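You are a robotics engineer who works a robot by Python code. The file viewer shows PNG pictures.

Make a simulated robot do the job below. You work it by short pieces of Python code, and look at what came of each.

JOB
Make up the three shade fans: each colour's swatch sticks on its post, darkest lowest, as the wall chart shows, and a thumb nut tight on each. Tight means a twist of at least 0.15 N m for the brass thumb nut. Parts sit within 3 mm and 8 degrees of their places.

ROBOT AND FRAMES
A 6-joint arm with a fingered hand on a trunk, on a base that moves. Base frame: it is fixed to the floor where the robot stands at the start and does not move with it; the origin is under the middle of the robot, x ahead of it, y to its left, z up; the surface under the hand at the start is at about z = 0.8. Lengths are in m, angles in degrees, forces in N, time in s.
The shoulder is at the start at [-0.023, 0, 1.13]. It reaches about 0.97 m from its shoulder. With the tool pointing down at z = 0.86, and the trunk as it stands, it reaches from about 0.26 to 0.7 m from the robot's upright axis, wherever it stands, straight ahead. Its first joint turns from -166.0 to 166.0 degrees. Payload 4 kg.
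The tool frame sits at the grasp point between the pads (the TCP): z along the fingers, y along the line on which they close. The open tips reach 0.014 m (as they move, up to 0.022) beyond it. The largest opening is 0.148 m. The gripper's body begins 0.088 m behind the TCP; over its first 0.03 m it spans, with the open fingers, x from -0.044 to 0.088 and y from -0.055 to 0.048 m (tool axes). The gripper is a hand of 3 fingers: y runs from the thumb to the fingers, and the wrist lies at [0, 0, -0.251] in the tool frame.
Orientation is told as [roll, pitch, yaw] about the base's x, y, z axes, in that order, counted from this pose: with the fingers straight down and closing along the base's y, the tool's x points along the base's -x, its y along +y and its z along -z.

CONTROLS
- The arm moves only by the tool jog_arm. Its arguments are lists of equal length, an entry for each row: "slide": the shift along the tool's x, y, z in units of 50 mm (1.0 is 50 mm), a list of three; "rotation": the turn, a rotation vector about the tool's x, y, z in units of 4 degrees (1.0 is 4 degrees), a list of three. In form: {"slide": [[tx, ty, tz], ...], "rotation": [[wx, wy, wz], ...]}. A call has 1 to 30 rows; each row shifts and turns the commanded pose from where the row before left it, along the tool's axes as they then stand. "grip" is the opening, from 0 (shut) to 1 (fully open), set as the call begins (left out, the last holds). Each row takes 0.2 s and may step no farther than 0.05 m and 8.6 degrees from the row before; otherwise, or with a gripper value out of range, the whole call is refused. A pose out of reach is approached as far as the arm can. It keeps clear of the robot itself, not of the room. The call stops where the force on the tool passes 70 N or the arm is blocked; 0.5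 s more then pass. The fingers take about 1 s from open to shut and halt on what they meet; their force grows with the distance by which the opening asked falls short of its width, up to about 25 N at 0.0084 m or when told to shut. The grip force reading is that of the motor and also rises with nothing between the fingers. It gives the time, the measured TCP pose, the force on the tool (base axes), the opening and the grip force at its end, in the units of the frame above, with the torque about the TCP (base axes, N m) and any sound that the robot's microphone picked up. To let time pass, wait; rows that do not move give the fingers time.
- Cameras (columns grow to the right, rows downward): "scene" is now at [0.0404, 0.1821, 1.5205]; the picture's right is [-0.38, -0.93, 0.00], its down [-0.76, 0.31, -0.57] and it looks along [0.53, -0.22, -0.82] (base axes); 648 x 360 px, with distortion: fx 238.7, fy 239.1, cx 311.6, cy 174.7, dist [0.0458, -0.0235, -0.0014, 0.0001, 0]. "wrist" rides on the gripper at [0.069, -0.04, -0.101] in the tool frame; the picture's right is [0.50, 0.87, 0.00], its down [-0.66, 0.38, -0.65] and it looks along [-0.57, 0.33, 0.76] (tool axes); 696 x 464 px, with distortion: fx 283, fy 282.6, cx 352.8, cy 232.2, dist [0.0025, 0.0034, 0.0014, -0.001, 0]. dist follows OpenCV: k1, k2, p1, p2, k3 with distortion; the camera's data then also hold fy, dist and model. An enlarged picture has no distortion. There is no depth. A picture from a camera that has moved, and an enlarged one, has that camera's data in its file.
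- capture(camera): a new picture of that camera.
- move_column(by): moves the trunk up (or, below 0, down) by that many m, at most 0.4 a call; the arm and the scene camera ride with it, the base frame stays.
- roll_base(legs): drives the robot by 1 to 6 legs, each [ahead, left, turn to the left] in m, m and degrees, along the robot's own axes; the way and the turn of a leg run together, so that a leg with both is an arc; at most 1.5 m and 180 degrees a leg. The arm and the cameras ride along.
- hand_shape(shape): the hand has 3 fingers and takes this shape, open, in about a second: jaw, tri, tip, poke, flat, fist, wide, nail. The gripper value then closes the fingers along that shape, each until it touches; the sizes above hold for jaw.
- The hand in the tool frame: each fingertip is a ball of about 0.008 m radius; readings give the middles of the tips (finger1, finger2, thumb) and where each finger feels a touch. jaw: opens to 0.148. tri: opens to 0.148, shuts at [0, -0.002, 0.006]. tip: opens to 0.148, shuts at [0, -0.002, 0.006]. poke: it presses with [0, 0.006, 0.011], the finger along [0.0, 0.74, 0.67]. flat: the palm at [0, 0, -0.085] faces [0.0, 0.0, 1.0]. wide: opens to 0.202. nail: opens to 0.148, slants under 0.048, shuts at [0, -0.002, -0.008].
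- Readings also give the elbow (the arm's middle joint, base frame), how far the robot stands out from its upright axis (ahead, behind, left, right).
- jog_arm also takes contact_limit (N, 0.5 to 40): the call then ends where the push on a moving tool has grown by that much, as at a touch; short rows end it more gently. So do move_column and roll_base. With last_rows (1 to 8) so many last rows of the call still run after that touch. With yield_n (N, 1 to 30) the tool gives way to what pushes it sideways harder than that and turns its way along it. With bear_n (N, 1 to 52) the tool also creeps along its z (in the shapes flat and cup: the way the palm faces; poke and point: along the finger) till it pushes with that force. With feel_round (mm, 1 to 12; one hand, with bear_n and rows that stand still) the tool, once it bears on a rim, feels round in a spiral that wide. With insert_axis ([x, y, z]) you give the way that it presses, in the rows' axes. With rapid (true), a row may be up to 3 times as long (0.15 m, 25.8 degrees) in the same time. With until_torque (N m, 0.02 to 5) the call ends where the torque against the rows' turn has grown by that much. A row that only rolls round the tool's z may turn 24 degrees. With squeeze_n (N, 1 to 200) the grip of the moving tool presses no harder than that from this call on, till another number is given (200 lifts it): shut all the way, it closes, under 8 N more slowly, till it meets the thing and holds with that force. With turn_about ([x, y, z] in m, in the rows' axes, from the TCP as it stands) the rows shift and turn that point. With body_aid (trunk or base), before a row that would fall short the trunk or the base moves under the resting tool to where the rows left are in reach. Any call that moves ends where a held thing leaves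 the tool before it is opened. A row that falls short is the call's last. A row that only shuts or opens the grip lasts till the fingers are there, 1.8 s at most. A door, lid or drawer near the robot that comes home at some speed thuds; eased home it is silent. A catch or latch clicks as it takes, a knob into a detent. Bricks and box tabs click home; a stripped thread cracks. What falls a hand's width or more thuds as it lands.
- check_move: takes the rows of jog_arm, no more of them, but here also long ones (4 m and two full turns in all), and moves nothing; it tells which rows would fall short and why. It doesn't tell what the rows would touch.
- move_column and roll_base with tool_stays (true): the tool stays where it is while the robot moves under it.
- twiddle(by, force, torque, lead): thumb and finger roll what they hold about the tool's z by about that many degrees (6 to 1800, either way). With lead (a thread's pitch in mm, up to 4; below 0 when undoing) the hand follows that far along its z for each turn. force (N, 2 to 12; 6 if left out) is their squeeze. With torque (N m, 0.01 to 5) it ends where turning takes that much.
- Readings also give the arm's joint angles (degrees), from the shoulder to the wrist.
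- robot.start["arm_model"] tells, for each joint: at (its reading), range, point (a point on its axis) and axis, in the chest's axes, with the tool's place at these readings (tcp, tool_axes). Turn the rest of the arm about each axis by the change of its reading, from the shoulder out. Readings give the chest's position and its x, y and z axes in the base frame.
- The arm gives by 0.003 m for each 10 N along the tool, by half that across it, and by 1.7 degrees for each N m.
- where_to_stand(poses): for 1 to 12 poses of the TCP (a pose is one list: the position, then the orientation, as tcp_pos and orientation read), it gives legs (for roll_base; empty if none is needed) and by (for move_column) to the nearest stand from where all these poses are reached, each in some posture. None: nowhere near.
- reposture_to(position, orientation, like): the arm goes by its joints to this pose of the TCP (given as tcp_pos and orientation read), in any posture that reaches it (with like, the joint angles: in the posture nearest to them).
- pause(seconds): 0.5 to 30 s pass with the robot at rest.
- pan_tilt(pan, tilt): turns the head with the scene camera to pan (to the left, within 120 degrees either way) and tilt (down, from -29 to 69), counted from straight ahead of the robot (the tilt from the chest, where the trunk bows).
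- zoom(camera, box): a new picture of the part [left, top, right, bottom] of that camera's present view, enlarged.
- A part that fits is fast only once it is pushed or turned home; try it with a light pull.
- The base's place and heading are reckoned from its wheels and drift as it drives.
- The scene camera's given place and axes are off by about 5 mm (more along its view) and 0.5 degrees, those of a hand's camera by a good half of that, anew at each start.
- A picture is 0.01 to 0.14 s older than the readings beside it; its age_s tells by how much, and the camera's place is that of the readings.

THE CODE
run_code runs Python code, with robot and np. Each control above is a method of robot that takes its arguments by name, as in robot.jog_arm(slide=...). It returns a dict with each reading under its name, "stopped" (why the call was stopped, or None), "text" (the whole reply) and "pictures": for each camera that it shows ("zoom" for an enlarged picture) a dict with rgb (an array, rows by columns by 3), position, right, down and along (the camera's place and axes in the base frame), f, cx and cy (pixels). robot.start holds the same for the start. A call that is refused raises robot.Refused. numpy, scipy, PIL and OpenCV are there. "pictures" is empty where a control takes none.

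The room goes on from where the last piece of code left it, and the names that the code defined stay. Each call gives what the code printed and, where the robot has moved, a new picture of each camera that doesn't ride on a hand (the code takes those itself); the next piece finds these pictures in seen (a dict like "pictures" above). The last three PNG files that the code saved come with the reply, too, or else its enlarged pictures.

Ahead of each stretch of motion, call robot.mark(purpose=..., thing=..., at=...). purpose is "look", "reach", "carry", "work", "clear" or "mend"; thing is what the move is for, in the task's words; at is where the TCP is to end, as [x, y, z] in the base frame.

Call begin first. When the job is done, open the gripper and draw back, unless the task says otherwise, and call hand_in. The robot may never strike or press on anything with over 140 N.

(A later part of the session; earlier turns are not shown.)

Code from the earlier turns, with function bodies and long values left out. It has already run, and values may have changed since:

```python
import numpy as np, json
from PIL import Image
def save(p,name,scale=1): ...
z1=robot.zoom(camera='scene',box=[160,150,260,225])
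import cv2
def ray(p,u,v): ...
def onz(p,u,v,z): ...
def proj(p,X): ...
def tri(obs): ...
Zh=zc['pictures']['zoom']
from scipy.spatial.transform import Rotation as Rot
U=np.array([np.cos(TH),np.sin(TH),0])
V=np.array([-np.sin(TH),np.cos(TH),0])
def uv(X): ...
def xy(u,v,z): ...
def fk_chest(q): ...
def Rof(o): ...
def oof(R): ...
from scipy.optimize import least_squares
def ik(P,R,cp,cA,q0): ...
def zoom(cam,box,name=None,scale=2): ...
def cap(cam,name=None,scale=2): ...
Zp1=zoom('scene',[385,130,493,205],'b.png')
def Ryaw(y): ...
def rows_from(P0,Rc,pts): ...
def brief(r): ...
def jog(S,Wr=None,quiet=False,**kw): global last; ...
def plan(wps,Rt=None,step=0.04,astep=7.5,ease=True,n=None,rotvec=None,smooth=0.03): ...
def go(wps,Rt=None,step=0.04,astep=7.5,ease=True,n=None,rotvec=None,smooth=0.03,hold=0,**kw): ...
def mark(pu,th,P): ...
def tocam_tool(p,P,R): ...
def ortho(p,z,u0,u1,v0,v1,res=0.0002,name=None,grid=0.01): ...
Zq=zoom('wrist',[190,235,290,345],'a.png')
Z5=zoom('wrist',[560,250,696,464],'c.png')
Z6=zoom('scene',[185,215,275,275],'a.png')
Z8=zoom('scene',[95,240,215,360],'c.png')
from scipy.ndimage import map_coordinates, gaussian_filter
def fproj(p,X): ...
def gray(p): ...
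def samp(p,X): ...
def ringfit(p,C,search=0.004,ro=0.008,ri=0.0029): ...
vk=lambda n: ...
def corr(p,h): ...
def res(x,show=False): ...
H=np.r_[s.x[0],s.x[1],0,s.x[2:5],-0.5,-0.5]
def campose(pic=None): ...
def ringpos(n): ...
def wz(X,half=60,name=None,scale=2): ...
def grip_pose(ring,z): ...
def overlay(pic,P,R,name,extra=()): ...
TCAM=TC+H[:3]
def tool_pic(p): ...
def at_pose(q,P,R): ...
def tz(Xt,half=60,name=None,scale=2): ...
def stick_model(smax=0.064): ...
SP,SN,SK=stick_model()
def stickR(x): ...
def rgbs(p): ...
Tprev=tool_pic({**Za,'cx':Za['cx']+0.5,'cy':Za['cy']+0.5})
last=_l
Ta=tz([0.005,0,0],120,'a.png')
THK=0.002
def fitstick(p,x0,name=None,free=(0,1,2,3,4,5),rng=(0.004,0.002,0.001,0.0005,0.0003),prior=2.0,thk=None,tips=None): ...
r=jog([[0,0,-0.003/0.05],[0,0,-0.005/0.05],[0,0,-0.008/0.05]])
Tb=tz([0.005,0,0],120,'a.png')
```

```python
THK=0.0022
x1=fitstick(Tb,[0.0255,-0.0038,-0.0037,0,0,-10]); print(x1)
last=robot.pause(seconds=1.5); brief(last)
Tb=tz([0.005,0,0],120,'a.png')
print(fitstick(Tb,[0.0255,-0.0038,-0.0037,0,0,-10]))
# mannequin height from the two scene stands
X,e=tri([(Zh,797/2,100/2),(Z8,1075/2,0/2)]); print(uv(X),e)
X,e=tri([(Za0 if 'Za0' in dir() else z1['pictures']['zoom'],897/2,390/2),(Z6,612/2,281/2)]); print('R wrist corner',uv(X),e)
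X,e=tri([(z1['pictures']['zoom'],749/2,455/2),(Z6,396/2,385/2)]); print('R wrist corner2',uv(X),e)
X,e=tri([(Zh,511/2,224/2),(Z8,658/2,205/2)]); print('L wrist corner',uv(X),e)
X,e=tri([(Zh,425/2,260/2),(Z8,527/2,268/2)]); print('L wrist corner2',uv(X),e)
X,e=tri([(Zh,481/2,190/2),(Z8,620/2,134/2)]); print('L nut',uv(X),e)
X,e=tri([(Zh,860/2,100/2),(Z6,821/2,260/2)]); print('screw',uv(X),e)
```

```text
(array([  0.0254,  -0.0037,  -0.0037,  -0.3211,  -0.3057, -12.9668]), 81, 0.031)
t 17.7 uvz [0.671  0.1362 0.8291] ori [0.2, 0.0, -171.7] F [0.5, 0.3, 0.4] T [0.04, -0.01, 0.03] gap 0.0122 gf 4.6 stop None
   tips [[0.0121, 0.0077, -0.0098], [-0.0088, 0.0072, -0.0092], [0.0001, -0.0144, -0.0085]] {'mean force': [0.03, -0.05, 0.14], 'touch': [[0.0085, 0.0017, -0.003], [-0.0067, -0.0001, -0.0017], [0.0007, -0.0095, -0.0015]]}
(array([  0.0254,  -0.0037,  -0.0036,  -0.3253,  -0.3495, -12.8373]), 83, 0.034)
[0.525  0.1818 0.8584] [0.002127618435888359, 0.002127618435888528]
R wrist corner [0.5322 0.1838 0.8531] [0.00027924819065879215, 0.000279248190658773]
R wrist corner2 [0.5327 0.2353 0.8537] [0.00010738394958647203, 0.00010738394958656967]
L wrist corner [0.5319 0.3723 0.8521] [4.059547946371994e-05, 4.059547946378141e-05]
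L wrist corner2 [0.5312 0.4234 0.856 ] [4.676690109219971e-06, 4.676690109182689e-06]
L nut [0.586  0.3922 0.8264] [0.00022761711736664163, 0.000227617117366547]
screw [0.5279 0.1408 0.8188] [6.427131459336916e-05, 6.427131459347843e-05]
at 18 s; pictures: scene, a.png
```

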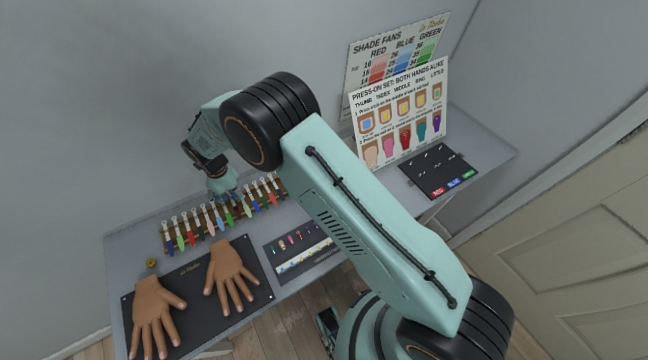

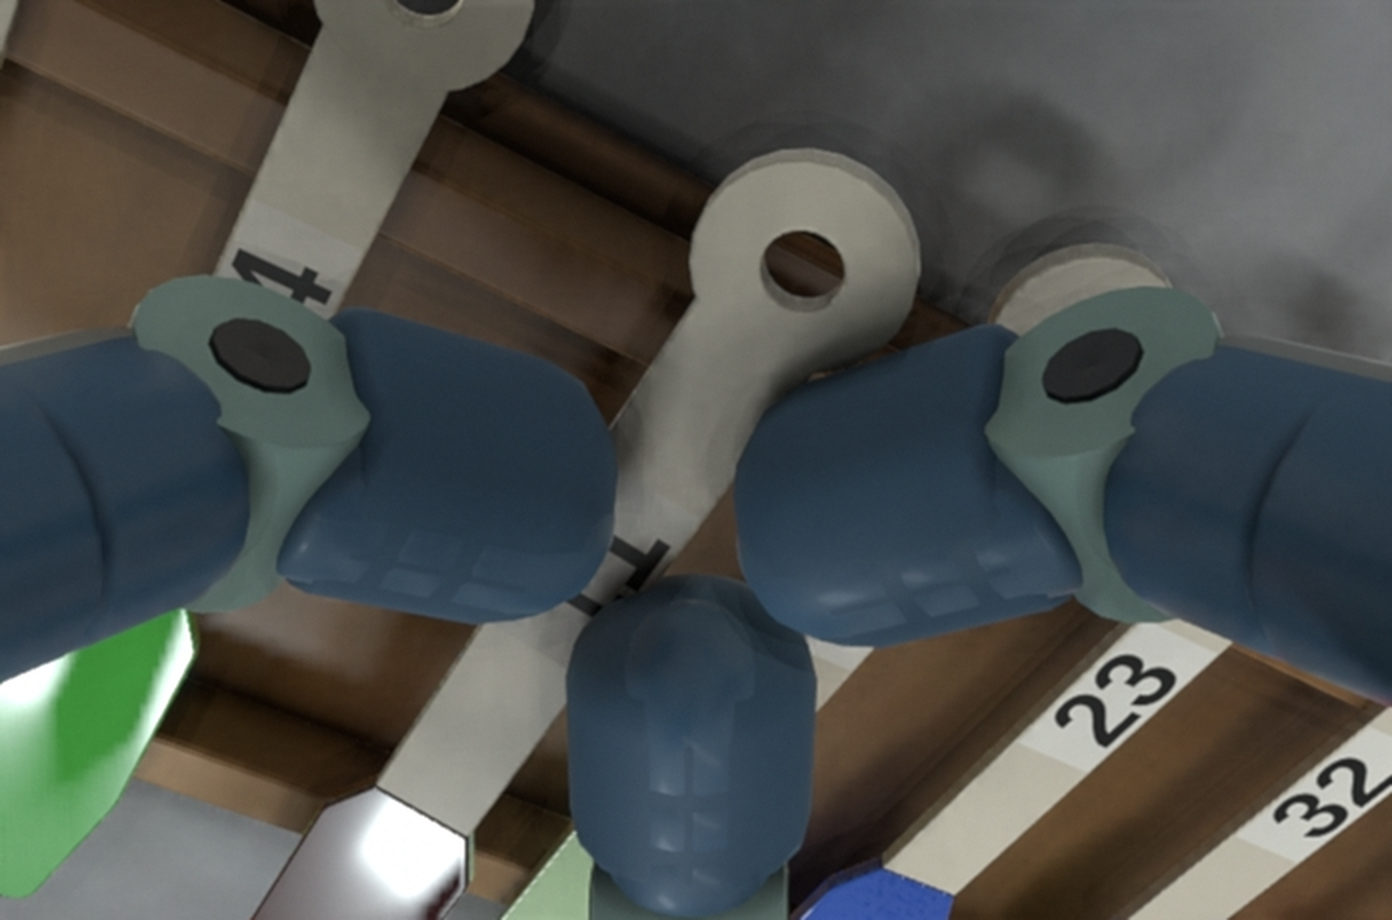

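```python
CMD=[xy(0.671,0.1362,0.829),Rof([0.2,-0.03,-171.7])]
def pose(): return CMD[0].copy(),CMD[1].copy()
def jog(S,Wr=None,quiet=False,**kw):
    global last
    if Wr is None: Wr=[[0,0,0]]*len(S)
    r=robot.jog_arm(slide=S,rotation=Wr,**kw); last=r
    P,R=CMD; way=[(P,R)]
    for s_,w_ in zip(S,Wr):
        P=P+R@(np.array(s_)*0.05); R=R@Rot.from_rotvec(np.radians(np.array(w_)*4)).as_matrix(); way.append((P,R))
    if r['stopped'] or 'bear_n' in kw:
        M=np.array(r['tcp_pos']); best=None
        for (a,Ra),(b,Rb) in zip(way[:-1],way[1:]):
            t=np.clip((M-a)@(b-a)/max((b-a)@(b-a),1e-12),0,1); q=a+t*(b-a); d=np.linalg.norm(q-M)
            if best is None or d<=best[0]: best=(d,q,Rb)
        P,R=best[1],best[2]
        if 'bear_n' in kw: P=P+R[:,2]*((M-P)@R[:,2])
    CMD[0],CMD[1]=P,R
    if not quiet: brief(r)
    return r
def brief(r):
    print('t',r['time'],'uvz',uv(r['tcp_pos']),'cmd',uv(CMD[0]),'ori',r['orientation'],'F',r['force'],r.get('mean force',''),'gap',r['finger_gap'],'gf',r['gripper_force'],'STOP '+r['stopped'] if r['stopped'] else '')
    if 'touch' in r: print('   tips',r['fingertips'],'touch',r['touch'])
    ex={k:v for k,v in r.items() if k not in ('stopped', 'text', 'time', 'tcp_pos', 'orientation', 'force', 'ft_torque', 'finger_gap', 'gripper_force', 'shape', 'fingertips', 'joint angles', 'elbow', 'trunk travel left (down, up)', 'robot x, y, heading', 'stands out', 'chest position', 'chest axes', 'head pan, tilt', 'pictures','touch','mean force',"joints allow a turn about the tool's z of") and not k.startswith('stopped')}
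    if ex: print('   ',ex)
RG=Ryaw(-171.8)
Ph=xy(0.459,-0.491,0.853)
mark('carry','swatch stick 11',Ph)
go([xy(0.67,0.135,0.865),xy(0.59,-0.11,0.87),xy(0.475,-0.28,0.87),Ph],RG,step=0.04,smooth=0.06)
W4=cap('wrist','a.png')
Tc=tz([0.025,-0.004,0.02],100,'b.png')
Td=tz([0.005,0,0],120)
print(fitstick(Td,[0.0255,-0.0038,-0.0037,0,0,-10]))
```

```text
t 22.1 uvz [ 0.4581 -0.4898  0.8521] cmd [ 0.459 -0.491  0.853] ori [0.0, 0.1, -171.8] F [0.2, -0.3, 0.5]  gap 0.0122 gf 4.7 
   tips [[0.0121, 0.0077, -0.0098], [-0.0082, 0.0066, -0.0102], [0.0001, -0.0144, -0.0085]] touch [[0.0089, 0.0005, -0.0024], [-0.0071, -0.0001, -0.0037], [0.0002, -0.0082, -0.0017]]
(array([  0.0259,  -0.0038,  -0.0035,  -0.3209,  -0.6347, -17.4127]), 88, 0.027)
at 22 s; pictures: scene, a.png, b.png
```

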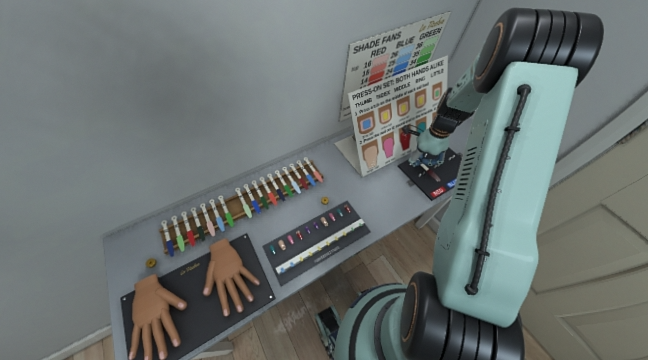

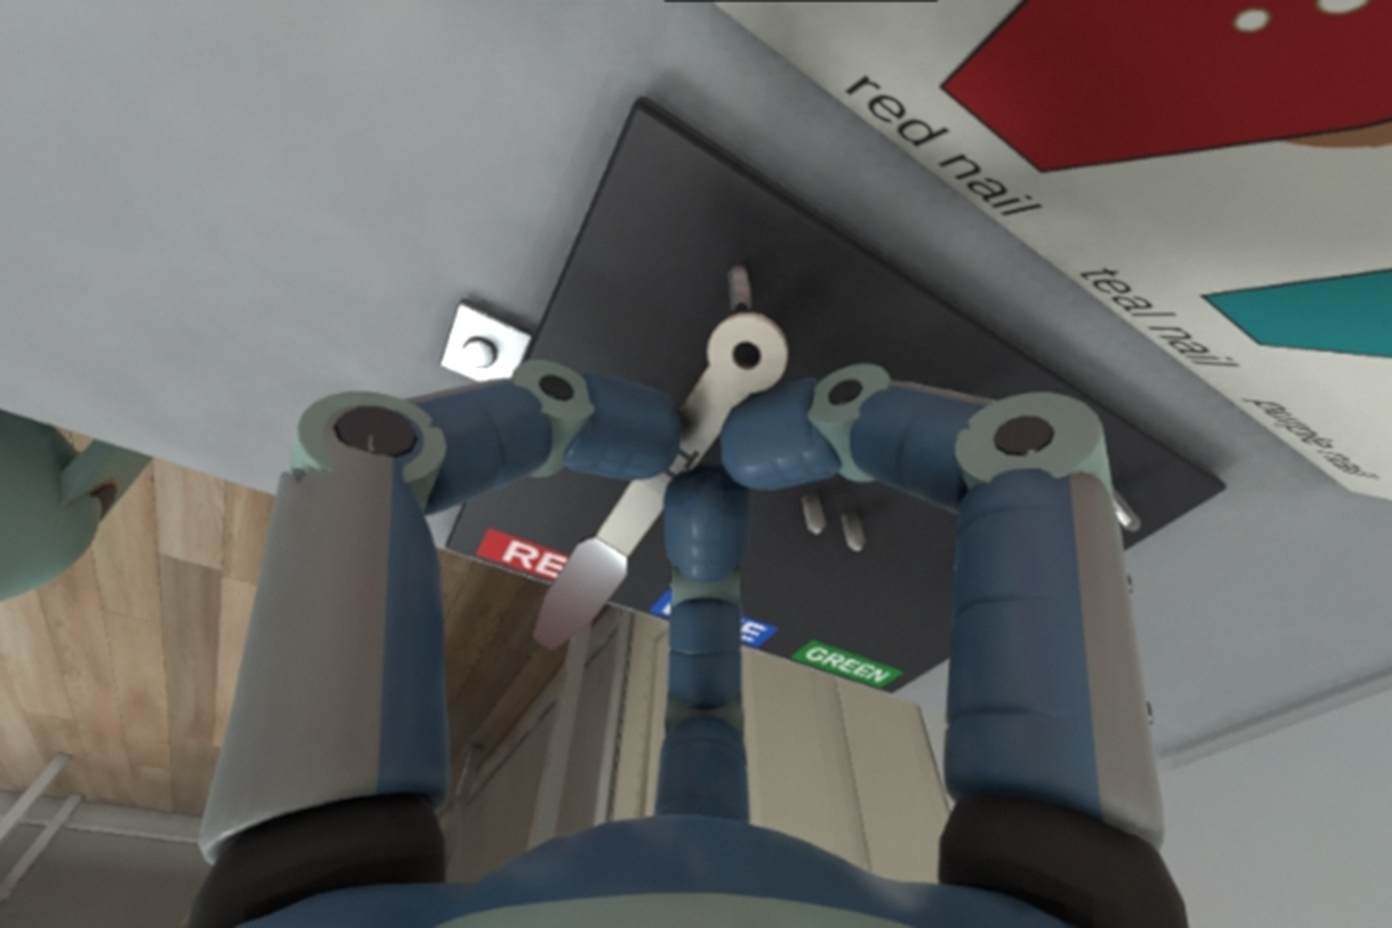

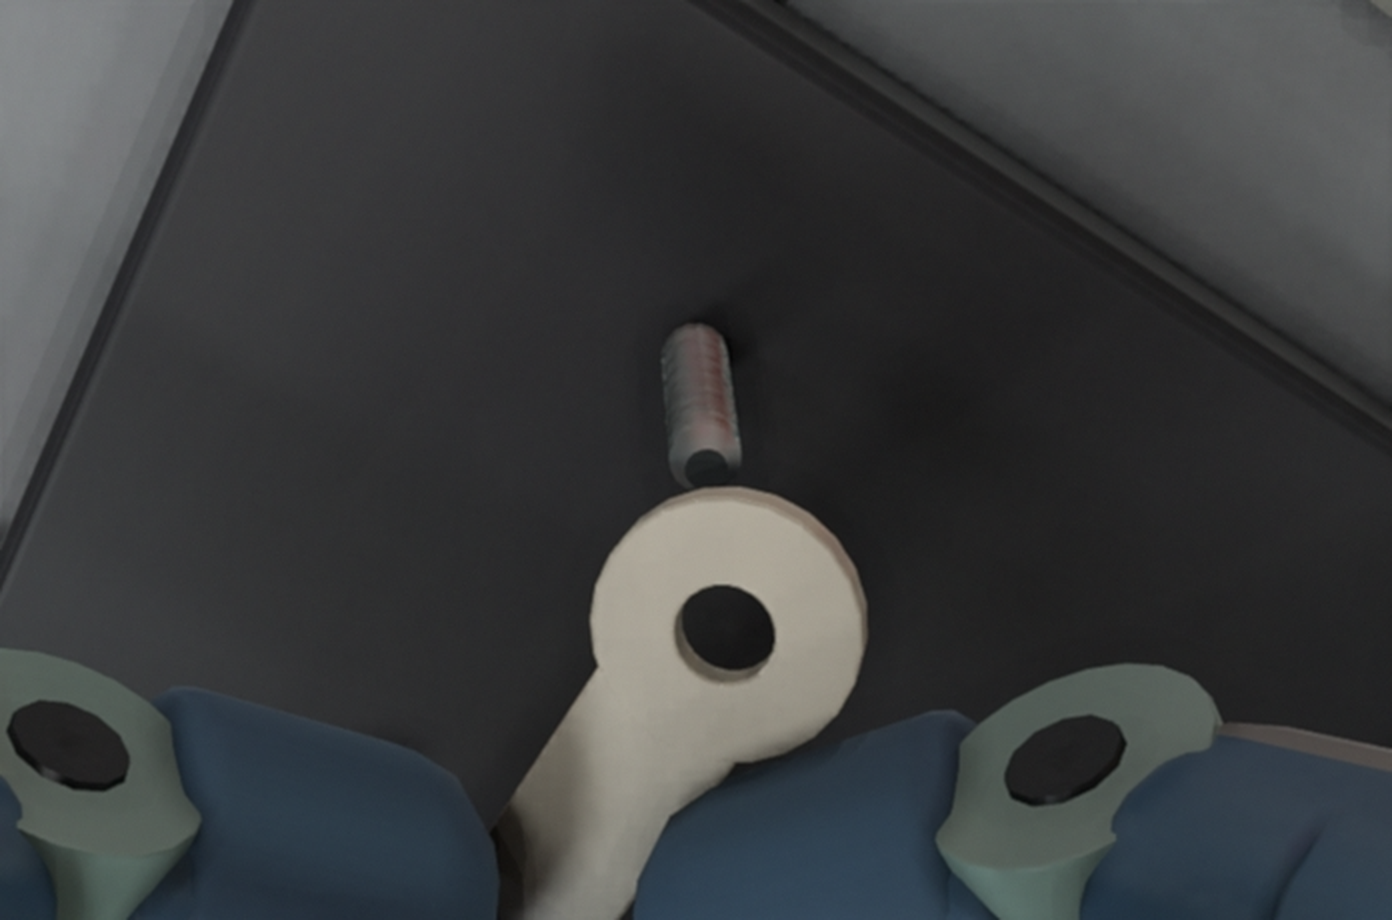

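```python
def tzb(box,name=None,scale=2): return tool_pic(zoom('wrist',box,name,scale))
A1=tzb([200,35,440,195],'a.png')
A2=tzb([380,220,620,380],'b.png')
A3=zoom('scene',[392,135,470,195],'c.png')
```

```text
at 22 s; pictures: a.png, b.png, c.png
```

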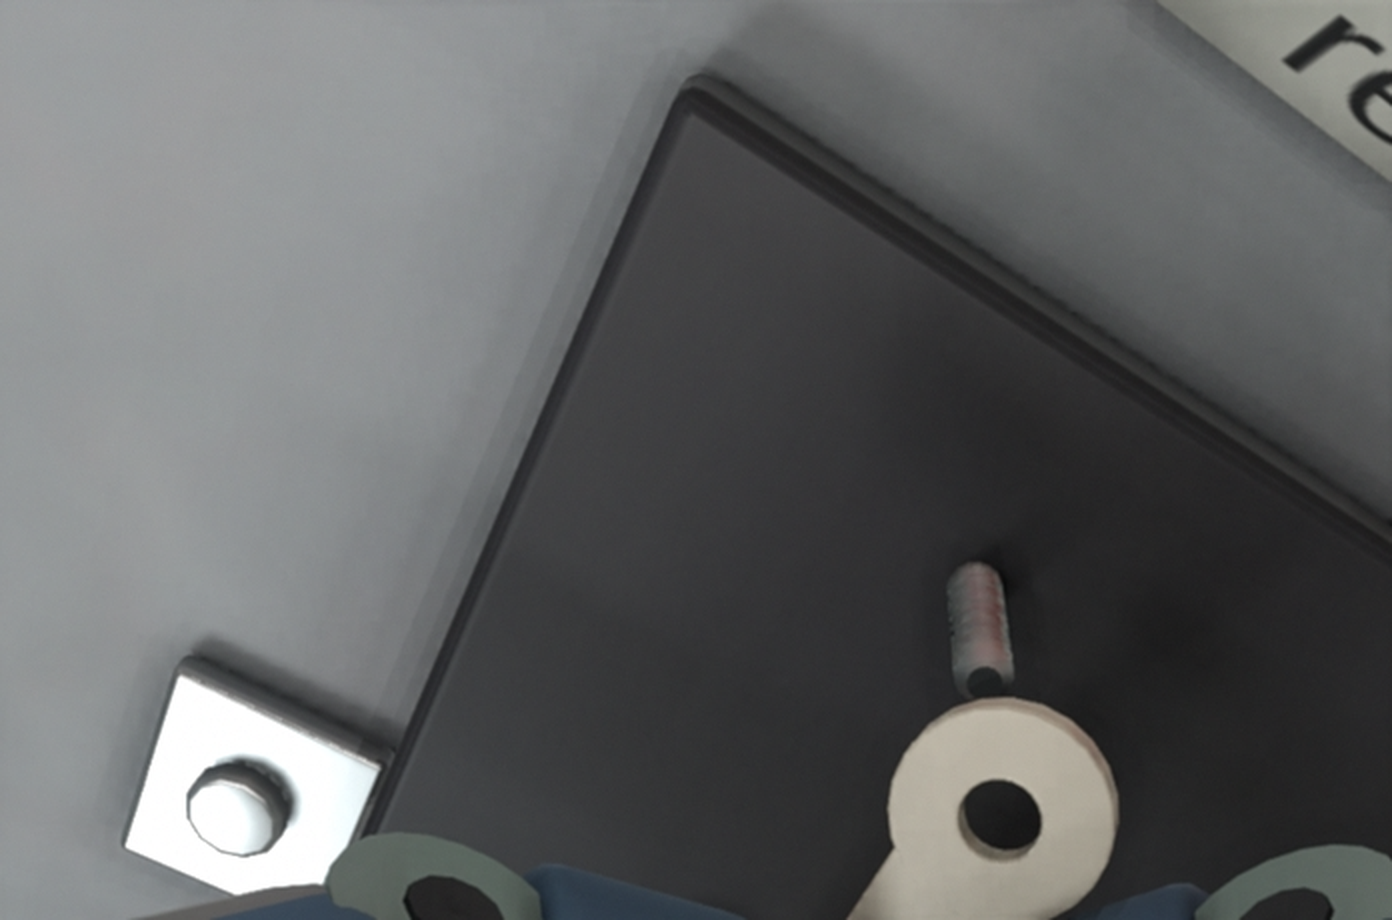

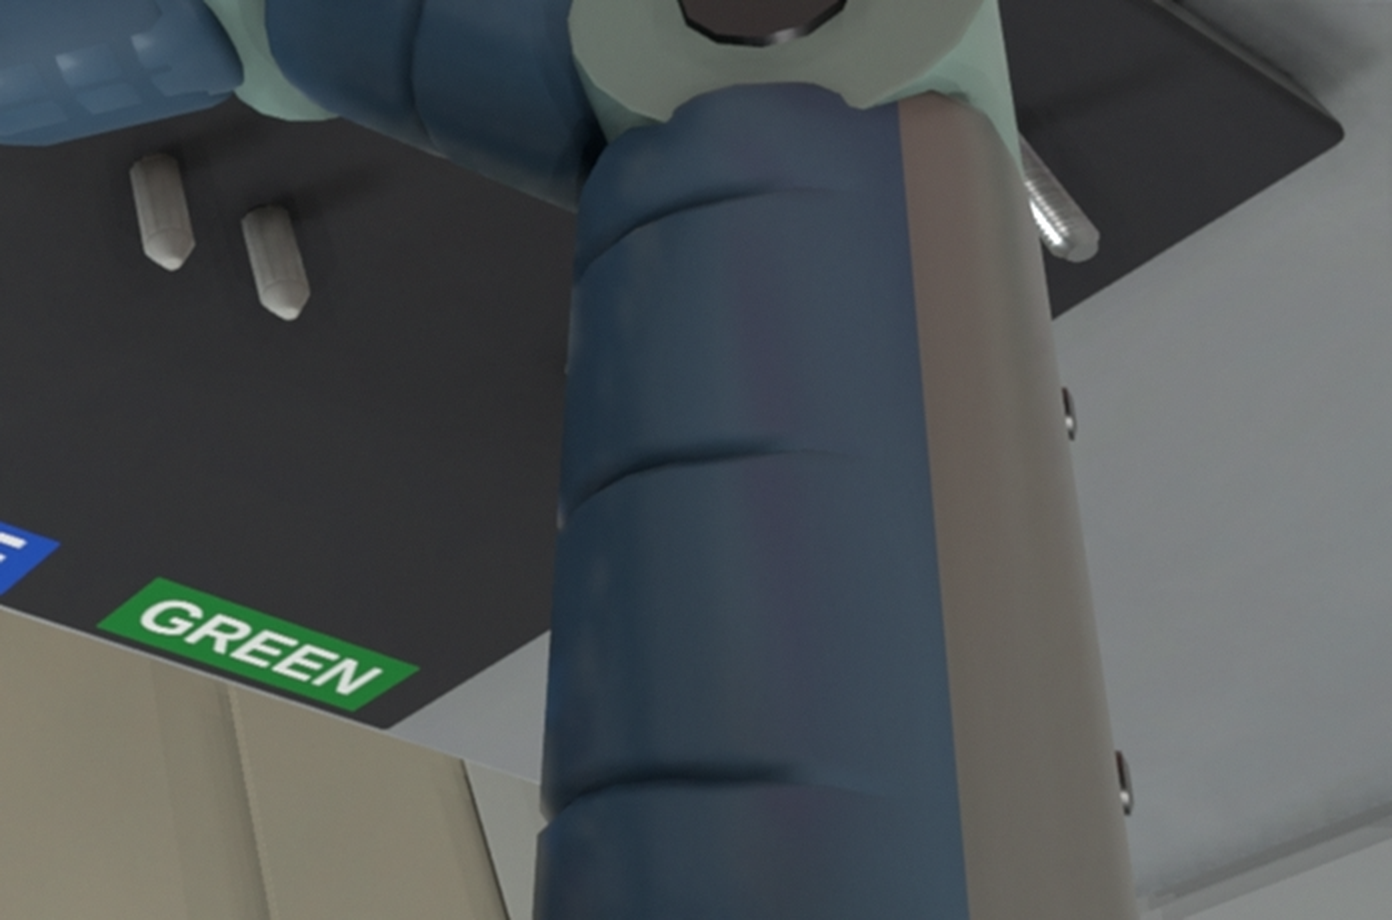

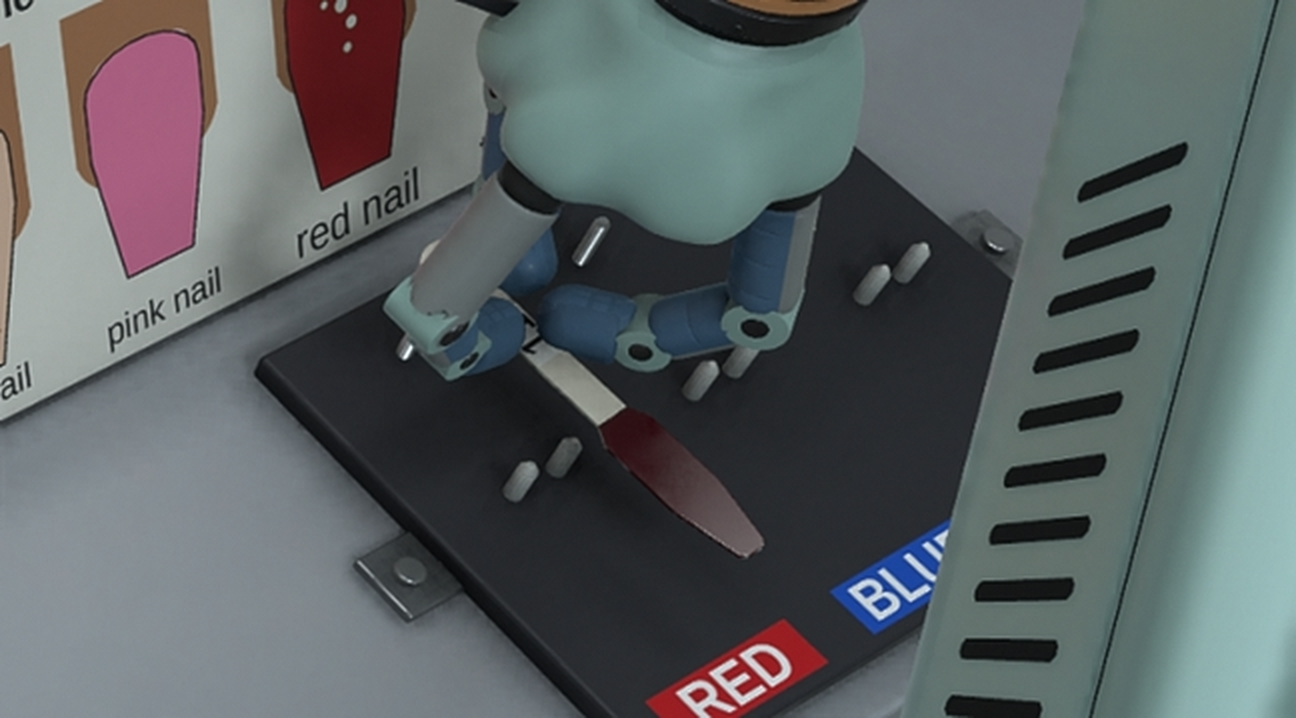

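```python
Pn,Rn_=pose(); Pn=(Pn+np.array(last['tcp_pos']))/2
def half(p):
    q=dict(p); q['cx']=p['cx']-0.5; q['cy']=p['cy']-0.5; return q
views={'cur':None,'W2':None,'W3':None,'S':None}
OB=[]
def add(v,pic,items,sig):
    for k,px in items.items(): OB.append((v,pic,k,(np.array(px,float)+0.5)/2-0.5,sig))
add('cur',at_pose(Tc,Pn,Rn_),{('pt',0):(706,467),('pb',0):(695,354)},0.7)
add('cur',at_pose(A2,Pn,Rn_),{('pt',2):(1084,249),('qt',1,1):(173,264),('qt',1,-1):(290,314),('L',2,1,1):(157,577),('L',2,1,-1):(419,668),('L',2,0,-1):(354,711),('L',2,0,1):(97,627),('L',1,1,-1):(60,543)},0.8)
add('cur',at_pose(tool_pic(W4),Pn,Rn_),{('L',0,1,1):(489,529),('L',0,0,1):(477,556)},0.7)
add('W2',corr(Zq,H),{('pt',0):(667,486),('pt',1):(600,670),('pt',2):(542,824),('pb',0):(695,413),('pb',1):(626,599),('pb',2):(568,757)},1.0)
add('W3',corr(Z5,H),{('pt',1):(1059,739),('pb',1):(1026,685),('qt',0,1):(896,763),('qt',0,-1):(922,769),('qt',1,1):(998,790),('qt',1,-1):(1023,795),('qt',2,1):(1093,813),('qt',2,-1):(1117,818)},1.0)
add('S',half(Zp1),{('pt',0):(398,299),('pt',1):(540,225),('pt',2):(676,152),('qt',0,1):(484,417),('qt',0,-1):(518,398),('qt',1,1):(627,337),('qt',1,-1):(660,319),('qt',2,1):(765,260),('qt',2,-1):(797,243),
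 ('L',0,1,1):(574,608),('L',0,1,-1):(684,542),('L',0,0,-1):(718,575),('L',0,0,1):(609,642),('L',1,1,1):(722,519),('L',1,1,-1):(828,458),('L',1,0,-1):(861,489),('L',1,0,1):(757,552),('L',2,1,1):(861,435),('L',2,1,-1):(961,376),('L',2,0,-1):(996,407),('L',2,0,1):(897,467)},0.7)
def mpt(k,g):
    d,hp,sp,wp,hq,a0,a1,lw=g
    if k[0]=='pt': return np.array([0,-d*k[1],hp])
    if k[0]=='pb': return np.array([0,-d*k[1],0])
    if k[0]=='qt': return np.array([-sp,-d*k[1]+wp*k[2],hq])
    if k[0]=='L': return np.array([-(a1 if k[2] else a0),-d*k[1]+lw*k[3],0])
def bw(m,b):
    t=np.radians(b[3]); return xy(b[0]+m[0]*np.cos(t)-m[1]*np.sin(t),b[1]+m[0]*np.sin(t)+m[1]*np.cos(t),b[2]+m[2])
def pert(p,e):
    q=dict(p); Rr=Rot.from_rotvec(np.radians(e[3:])).as_matrix(); q['position']=p['position']+e[:3]
    for k in('right','down','along'): q[k]=Rr@np.array(p[k])
    return q
vn=['cur','W2','W3','S']; sg={'cur':(0.0007,0.15),'W2':(0.001,0.15),'W3':(0.001,0.15),'S':(0.005,0.5)}
def res(x,show=False):
    b=x[:4]; g=x[4:12]; r=[]
    E={v:x[12+6*i:18+6*i] for i,v in enumerate(vn)}
    for v,pic,k,px,sig in OB:
        e=fproj(pert(pic,E[v]),bw(mpt(k,g),b))-px; r+=list(e/sig)
        if show and np.abs(e).max()>1: print(v,k,e.round(1))
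    for v in vn: r+=list(E[v][:3]/sg[v][0])+list(E[v][3:]/sg[v][1])
    return np.array(r)
x0=np.r_[0.484,-0.488,0.806,0.3,0.075,0.02,0.056,0.009,0.015,0.143,0.126,0.028,np.zeros(24)]
sb=least_squares(res,x0,x_scale='jac'); _=res(sb.x,True)
sd=np.sqrt(np.diag(np.linalg.inv(sb.jac.T@sb.jac)))
print(sb.x[:4],sd[:4]); print(sb.x[4:12],sd[4:12]); print(sb.x[12:].reshape(4,6), np.sqrt(np.mean(sb.fun**2)))
BASE=sb.x[:4].copy(); GEO=sb.x[4:12].copy()
e=sb.x[12:18]; Rr=Rot.from_rotvec(np.radians(e[3:])).as_matrix(); Rt_=Rr@Rn_; Pt_=Pn+Rn_@TCAM+e[:3]-Rt_@TCAM
print('post top in tool',Rt_.T@(bw(mpt(('pt',0),GEO),BASE)-Pt_),'base',Rt_.T@(bw(mpt(('pb',0),GEO),BASE)-Pt_), uv(Pt_),oof(Rt_))
```

```text
cur ('pt', 0) [-2.4 -1.4]
cur ('pb', 0) [-1.7  0.3]
cur ('pt', 2) [-4.2  0.2]
cur ('qt', 1, 1) [6.2 2.7]
cur ('qt', 1, -1) [6.9 3.3]
cur ('L', 2, 0, 1) [-0.5 -1.7]
cur ('L', 1, 1, -1) [-0.4 -1. ]
cur ('L', 0, 1, 1) [ 1.1 -1.5]
cur ('L', 0, 0, 1) [ 0.9 -2.4]
W2 ('pt', 0) [-1.7  2.3]
W2 ('pt', 2) [ 1.8 -1.5]
W2 ('pb', 0) [-2.2  2.9]
W2 ('pb', 2) [ 1.8 -2.7]
W3 ('pt', 1) [29.3  7.1]
W3 ('pb', 1) [28.6  8.8]
W3 ('qt', 0, 1) [-7.5 -0.6]
W3 ('qt', 0, -1) [-8.5 -0.9]
W3 ('qt', 1, 1) [-8.9 -3. ]
W3 ('qt', 1, -1) [-10.5  -3.1]
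W3 ('qt', 2, 1) [-11.1  -4.4]
W3 ('qt', 2, -1) [-13.1  -4.7]
S ('pt', 0) [1.4 3.2]
S ('pt', 1) [0.9 2.4]
S ('pt', 2) [0.2 2.7]
S ('qt', 0, 1) [-0.1 -2.2]
S ('qt', 0, -1) [ 0.1 -2.3]
S ('qt', 1, 1) [ 0.2 -2.5]
S ('qt', 1, -1) [ 0.1 -2.6]
S ('qt', 2, 1) [-0.2 -2.5]
S ('qt', 2, -1) [-0.6 -2.7]
S ('L', 1, 1, -1) [-1.2  0.1]
S ('L', 2, 1, 1) [-0.3  1.1]
[ 0.4843 -0.4833  0.815   0.7198] [0.0007 0.0008 0.0009 0.1164]
[0.0708 0.0181 0.0508 0.0083 0.0178 0.1375 0.1217 0.0264] [0.0003 0.0002 0.0003 0.0001 0.0002 0.0006 0.0005 0.0002]
[[-0.0018  0.001  -0.0025  0.6151 -0.2112  0.348 ]
 [-0.0001 -0.0026  0.001   0.15    0.0848  0.2409]
 [ 0.0037  0.0014  0.0045 -0.6257 -1.5617 -0.022 ]
 [ 0.0011 -0.0225 -0.0087  0.7367 -0.1925  0.7318]] 5.164752939123954
post top in tool [ 0.0266 -0.0048  0.0164] base [ 0.0265 -0.0046  0.0345] [ 0.4577 -0.4885  0.8493] [  -0.5778    0.2985 -171.4535]
at 22 s; pictures: none, as the robot has not moved
```

```python
OB=[(v,pic,((k[0],0) if v=='W3' and k[0] in('pt','pb') else k),px,sig) for v,pic,k,px,sig in OB]
sb=least_squares(res,x0,x_scale='jac'); _=res(sb.x,True)
sd=np.sqrt(np.diag(np.linalg.inv(sb.jac.T@sb.jac)))
print(sb.x[:4],sd[:4]); print(sb.x[4:12],sd[4:12]); print(sb.x[12:].reshape(4,6), np.sqrt(np.mean(sb.fun**2)))
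BASE=sb.x[:4].copy(); GEO=sb.x[4:12].copy()
e=sb.x[12:18]; Rr=Rot.from_rotvec(np.radians(e[3:])).as_matrix(); Rt_=Rr@Rn_; Pt_=Pn+Rn_@TCAM+e[:3]-Rt_@TCAM
print('post top in tool',Rt_.T@(bw(mpt(('pt',0),GEO),BASE)-Pt_),'base',Rt_.T@(bw(mpt(('pb',0),GEO),BASE)-Pt_), uv(Pt_),oof(Rt_))
```

```text
W2 ('pb', 2) [ 0.3 -1. ]
[ 0.4841 -0.4865  0.8133  0.2413] [0.0007 0.0008 0.0009 0.1121]
[0.0742 0.0185 0.0556 0.0087 0.0151 0.1441 0.1277 0.0276] [0.0003 0.0002 0.0003 0.0001 0.0002 0.0006 0.0006 0.0002]
[[ 0.0001  0.0003 -0.0006  0.0481 -0.1016 -0.0816]
 [ 0.0002 -0.0007  0.0008 -0.1285 -0.0239  0.0545]
 [-0.0003 -0.      0.0003 -0.072   0.0346 -0.0644]
 [-0.0028  0.0032  0.0049 -0.0665  0.1897  0.212 ]] 0.4735093915031513
post top in tool [ 0.0253 -0.0033  0.0201] base [ 0.0252 -0.0033  0.0386] [ 0.4588 -0.4899  0.8518] [  -0.0332    0.1074 -171.8816]
at 22 s; pictures: none, as the robot has not moved
```

```python
def hole_of(xs): return xs[:3]+stickR(xs)@np.array([0,0,THK/2])
BYAW=7.9+BASE[3]
def stick_target(xs,hole_w,resid=4.0):
    """tool pose that puts the held stick's hole at hole_w, in line with the pins and nearly level"""
    rr=np.clip(xs[5],-resid,resid); pp=np.clip(xs[4],-1.0,1.0)
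    Rs=Ryaw(BYAW-180)@Rot.from_euler('zyx',[0,pp,rr],degrees=True).as_matrix()
    Rt=Rs@stickR(xs).T
    return hole_w-Rt@hole_of(xs),Rt
xs=fitstick(Td,[0.0255,-0.0038,-0.0037,0,0,-15])[0]
P,R=pose()
POST=P+R@np.array([0.0251,-0.0031,0.0207]); print(uv(POST))
Pt,Rt=stick_target(xs,POST+[0,0,0.0045])
print(uv(Pt),oof(Rt))
mark('carry','swatch stick 11',Pt)
go([Pt],Rt,step=0.008,astep=4)
Te=tz([0.015,-0.002,0],100,'a.png')
xs,n_,e_=fitstick(Te,xs); print(xs,n_,e_)
P,R=pose()
def circ(C,r): 
    a=np.linspace(0,2*np.pi,40); return C+r*(np.cos(a)[:,None]*U+np.sin(a)[:,None]*V)
def over2(pic,name,extra):
    im=cv2.resize(np.ascontiguousarray(pic['rgb']),None,fx=2,fy=2,interpolation=cv2.INTER_CUBIC)
    for X in extra:
        q=(fproj(pic,X)+0.5)*2-0.5
        cv2.polylines(im,[np.round(q*16).astype(np.int32)],False,(0,255,0),1,cv2.LINE_AA,4)
    Image.fromarray(im).save(name)
Tf=tz(hole_of(xs)+[0,0,0.005],58)
over2(at_pose(Tf,P,R),'b.png',[circ(POST,0.0015),circ(POST-[0,0,0.0185],0.0025)])
```

```text
[ 0.4841 -0.4878  0.8323]
[ 0.4582 -0.4905  0.8337] [ -13.4189    0.0251 -172.2173]
t 23.4 uvz [ 0.4567 -0.4912  0.8308] cmd [ 0.4582 -0.4905  0.8337] ori [-13.5, 0.4, -172.3] F [-0.3, -0.3, 0.0]  gap 0.0117 gf 5.3 
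   tips [[0.0111, 0.0071, -0.0112], [-0.0073, 0.0057, -0.0109], [0.0001, -0.0144, -0.0085]] touch [None, [-0.006, -0.0003, -0.0046], [-0.0027, -0.0092, -0.0016]]
[  0.0265  -0.0041  -0.0057   0.5719   2.6652 -25.2855] 70 0.017
at 23 s; pictures: scene, a.png, b.png
```

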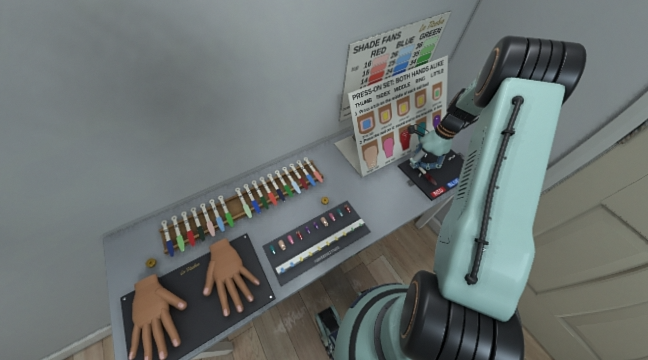

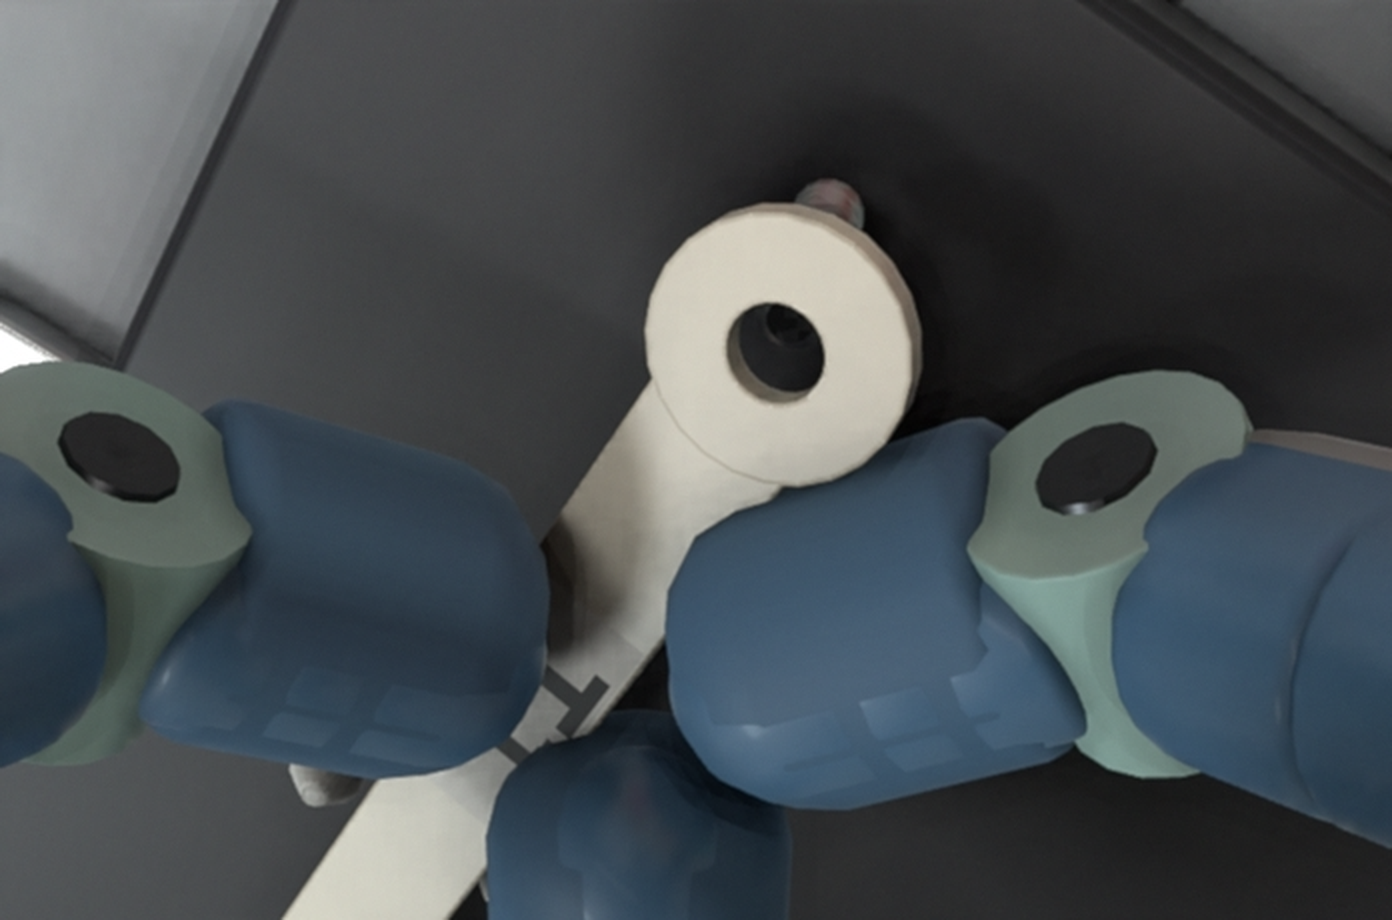

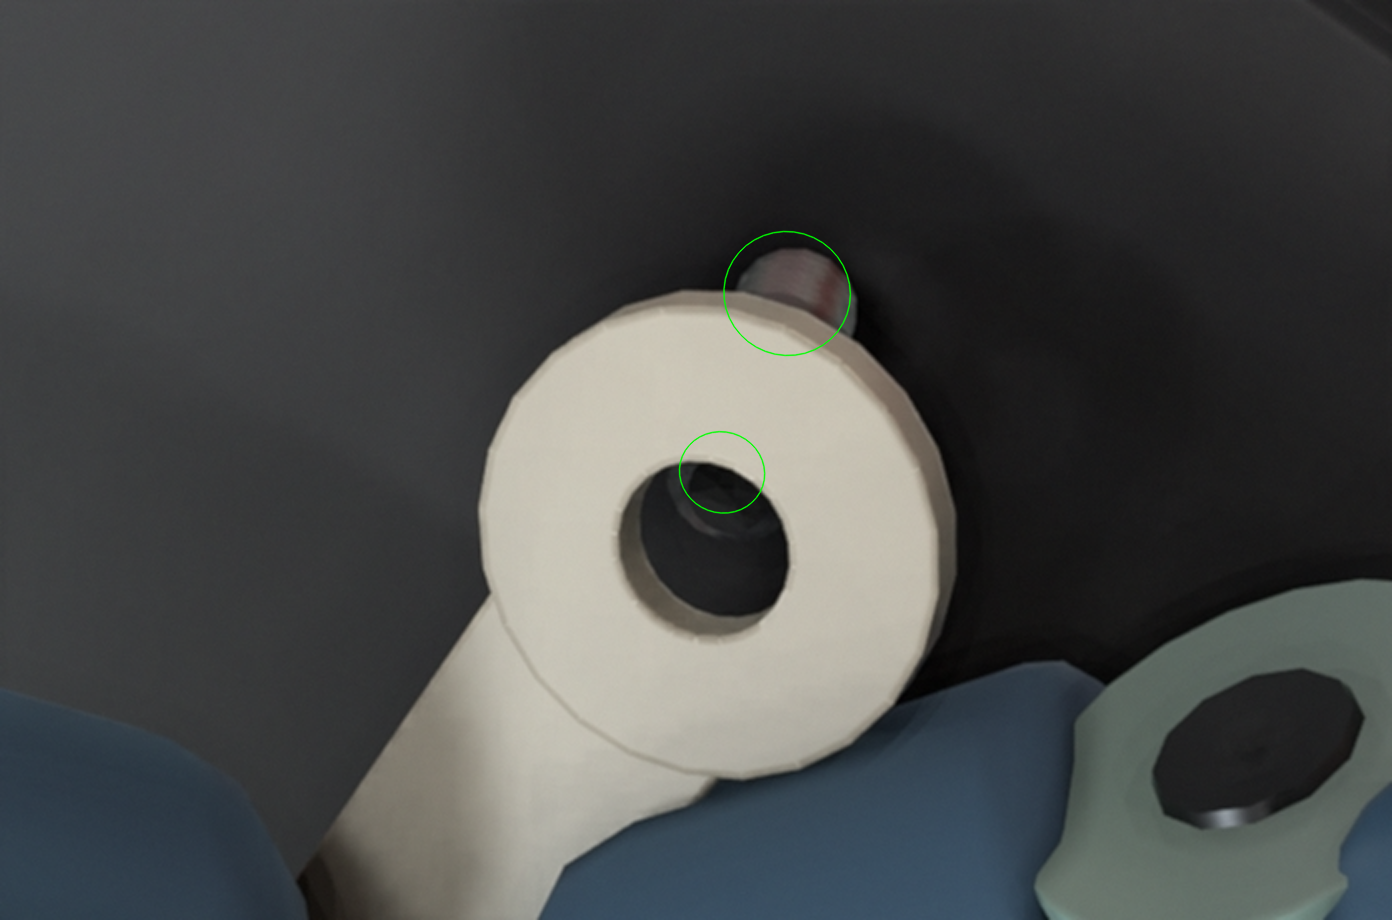

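```python
P,R=pose()
pw=at_pose(Tf,P,R)
for dz in (0,0.001,0.002):
    print(dz,uv(onz(pw,731/2-0.25,482/2-0.25,POST[2]+dz)),uv(onz(pw,798/2-0.25,310/2-0.25,POST[2]-0.0185+dz)))
hw=P+R@hole_of(xs); print('hole',uv(hw), 'stick in world',oof(R@stickR(xs)))
POST=onz(pw,731/2-0.25,482/2-0.25,POST[2]+0.0007)
d=POST-hw; d[2]=0; print(uv(d))
Pt=P+d+[0,0,-0.011]
mark('carry','swatch stick 11',Pt)
S,Wr=rows_from(P,R,[(P+d+[0,0,-0.001],R)]+[(P+d+[0,0,-0.001-0.002*k],R) for k in range(1,6)])
r=jog(S,Wr,contact_limit=2.5)
Te=tz([0.015,-0.002,0],100,'a.png')
xs,n_,e_=fitstick(Te,xs); print(xs,n_,e_)
A3=zoom('scene',[400,145,455,185],'c.png')
```

```text
0 [ 0.484  -0.4882  0.8323] [ 0.4838 -0.4885  0.8138]
0.001 [ 0.4844 -0.4881  0.8333] [ 0.4842 -0.4884  0.8148]
0.002 [ 0.4848 -0.488   0.8343] [ 0.4845 -0.4883  0.8158]
hole [ 0.4848 -0.4881  0.8391] stick in world [  11.853     2.7509 -172.2292]
[-0.0005 -0.0001  0.    ]
t 25.4 uvz [ 0.4569 -0.4902  0.8216] cmd [ 0.4577 -0.4906  0.8227] ori [-13.6, 0.5, -172.3] F [-0.2, -0.8, 1.1]  gap 0.0117 gf 5.0 STOP stopped in row 6: the force on the tool changed by as much as was asked; the commanded pose now lies on the row's line, as far along as the tool got
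   tips [[0.0111, 0.0071, -0.0112], [-0.0062, 0.0065, -0.0115], [0.0001, -0.0144, -0.0085]] touch [None, [-0.0062, 0.0002, -0.005], [-0.003, -0.0084, -0.0003]]
[  0.0266  -0.0065  -0.0088   1.2038   8.2598 -38.6563] 75 0.026
at 25 s; pictures: scene, a.png, c.png
```

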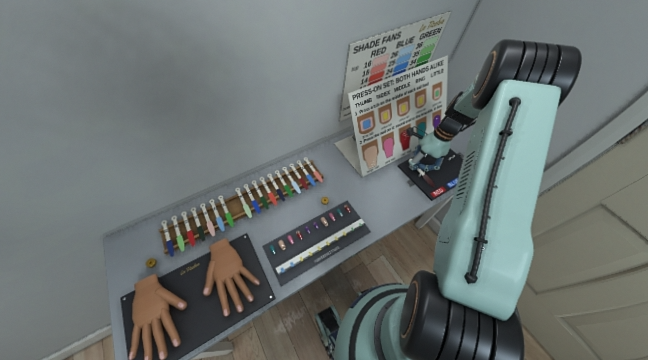

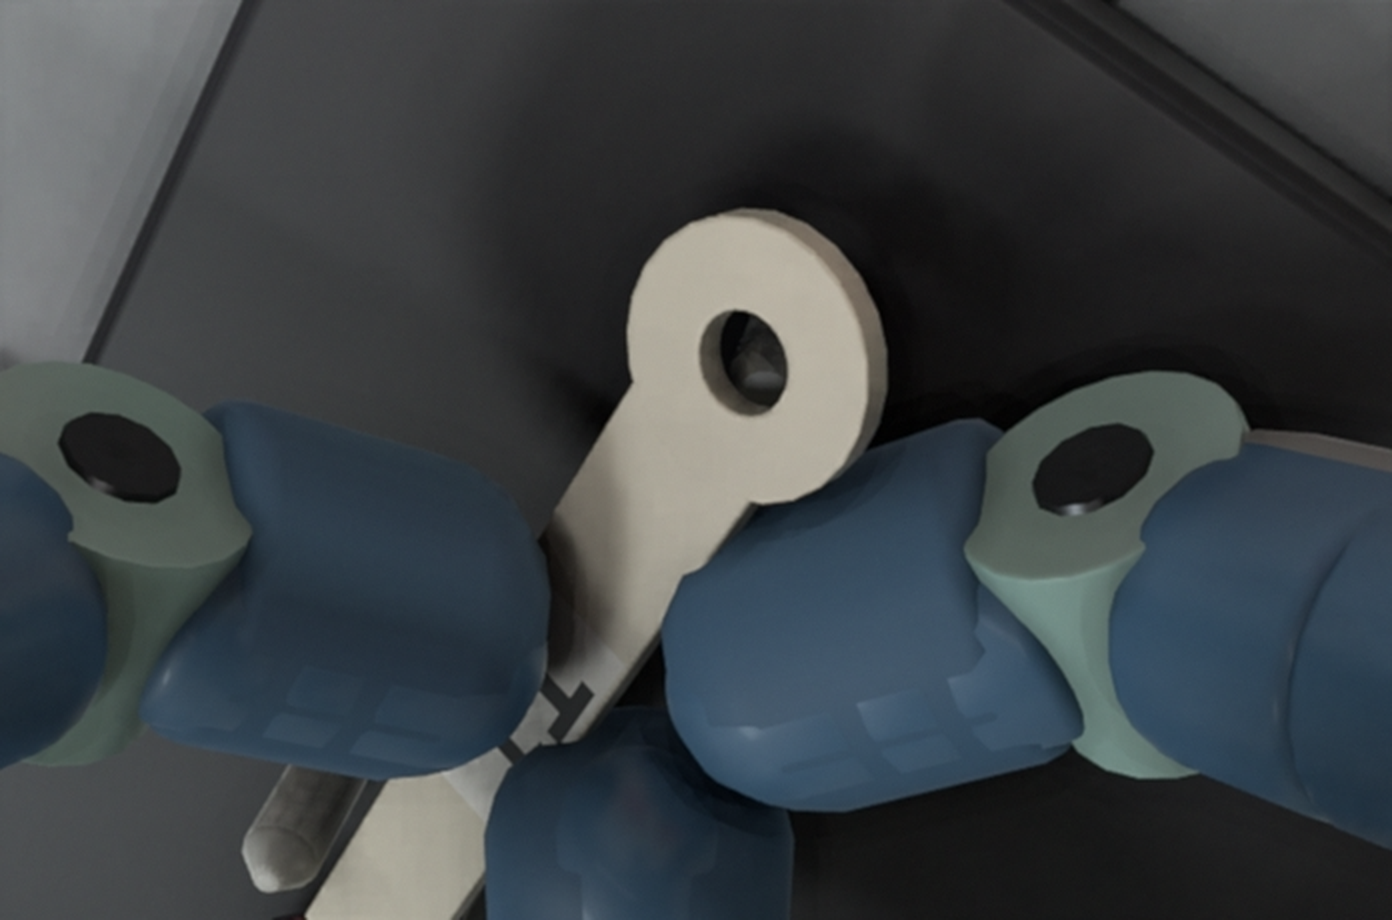

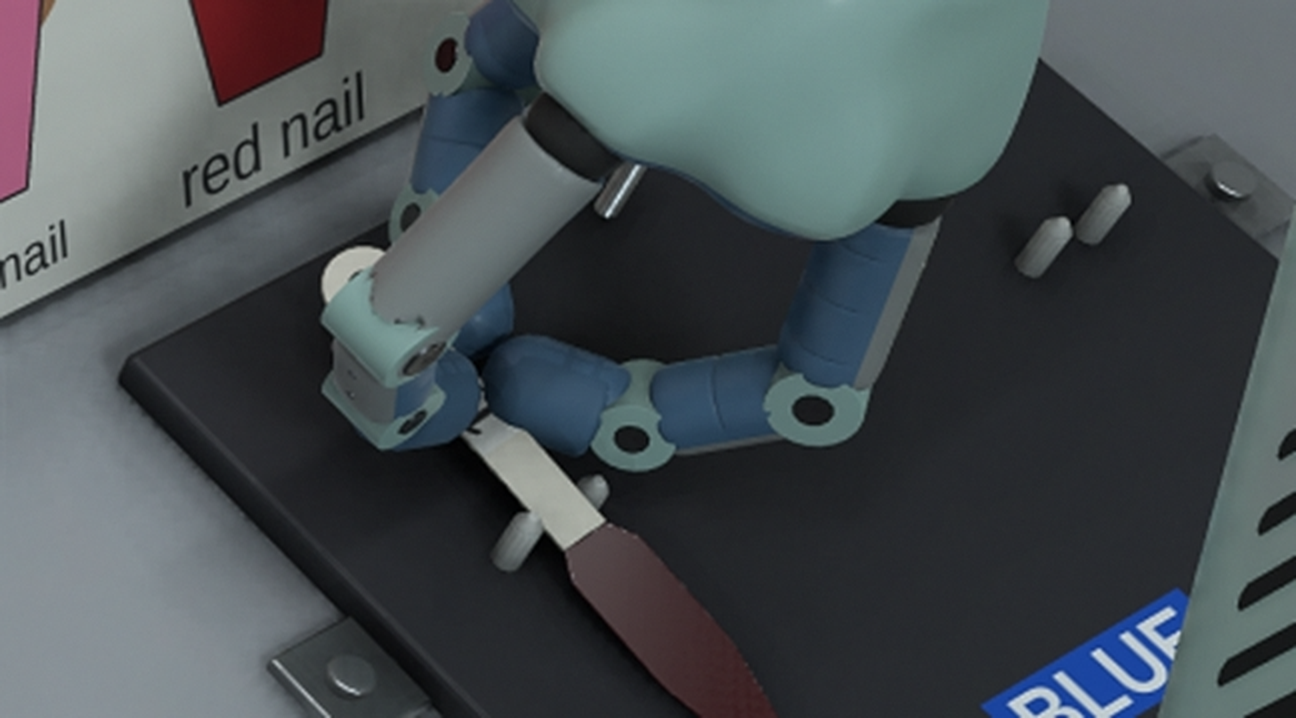

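```python
P,R=pose()
print('post top tool',R.T@(POST-P),'hole tool',hole_of(xs),'hole w',uv(P+R@hole_of(xs)),uv(POST),oof(R@stickR(xs)))
Tf=tz(hole_of(xs),58)
def bright(pic,gam=0.55):
    q=dict(pic); q['rgb']=(255*(np.asarray(pic['rgb'])/255.)**gam).astype(np.uint8); return q
over2(at_pose(bright(Tf),P,R),'b.png',[circ(POST,0.0015),circ(POST-[0,0,0.0185],0.0025)])
save(bright(Tf),'a.png',2)
W5=cap('wrist','c.png')
```

```text
post top tool [ 0.0266 -0.0048 -0.0094] hole tool [ 0.0267 -0.0059 -0.008 ] hole w [ 0.4844 -0.4868  0.8319] [ 0.4843 -0.4882  0.833 ] [  25.3221    8.008  -169.7728]
at 25 s; pictures: b.png, a.png, c.png
```

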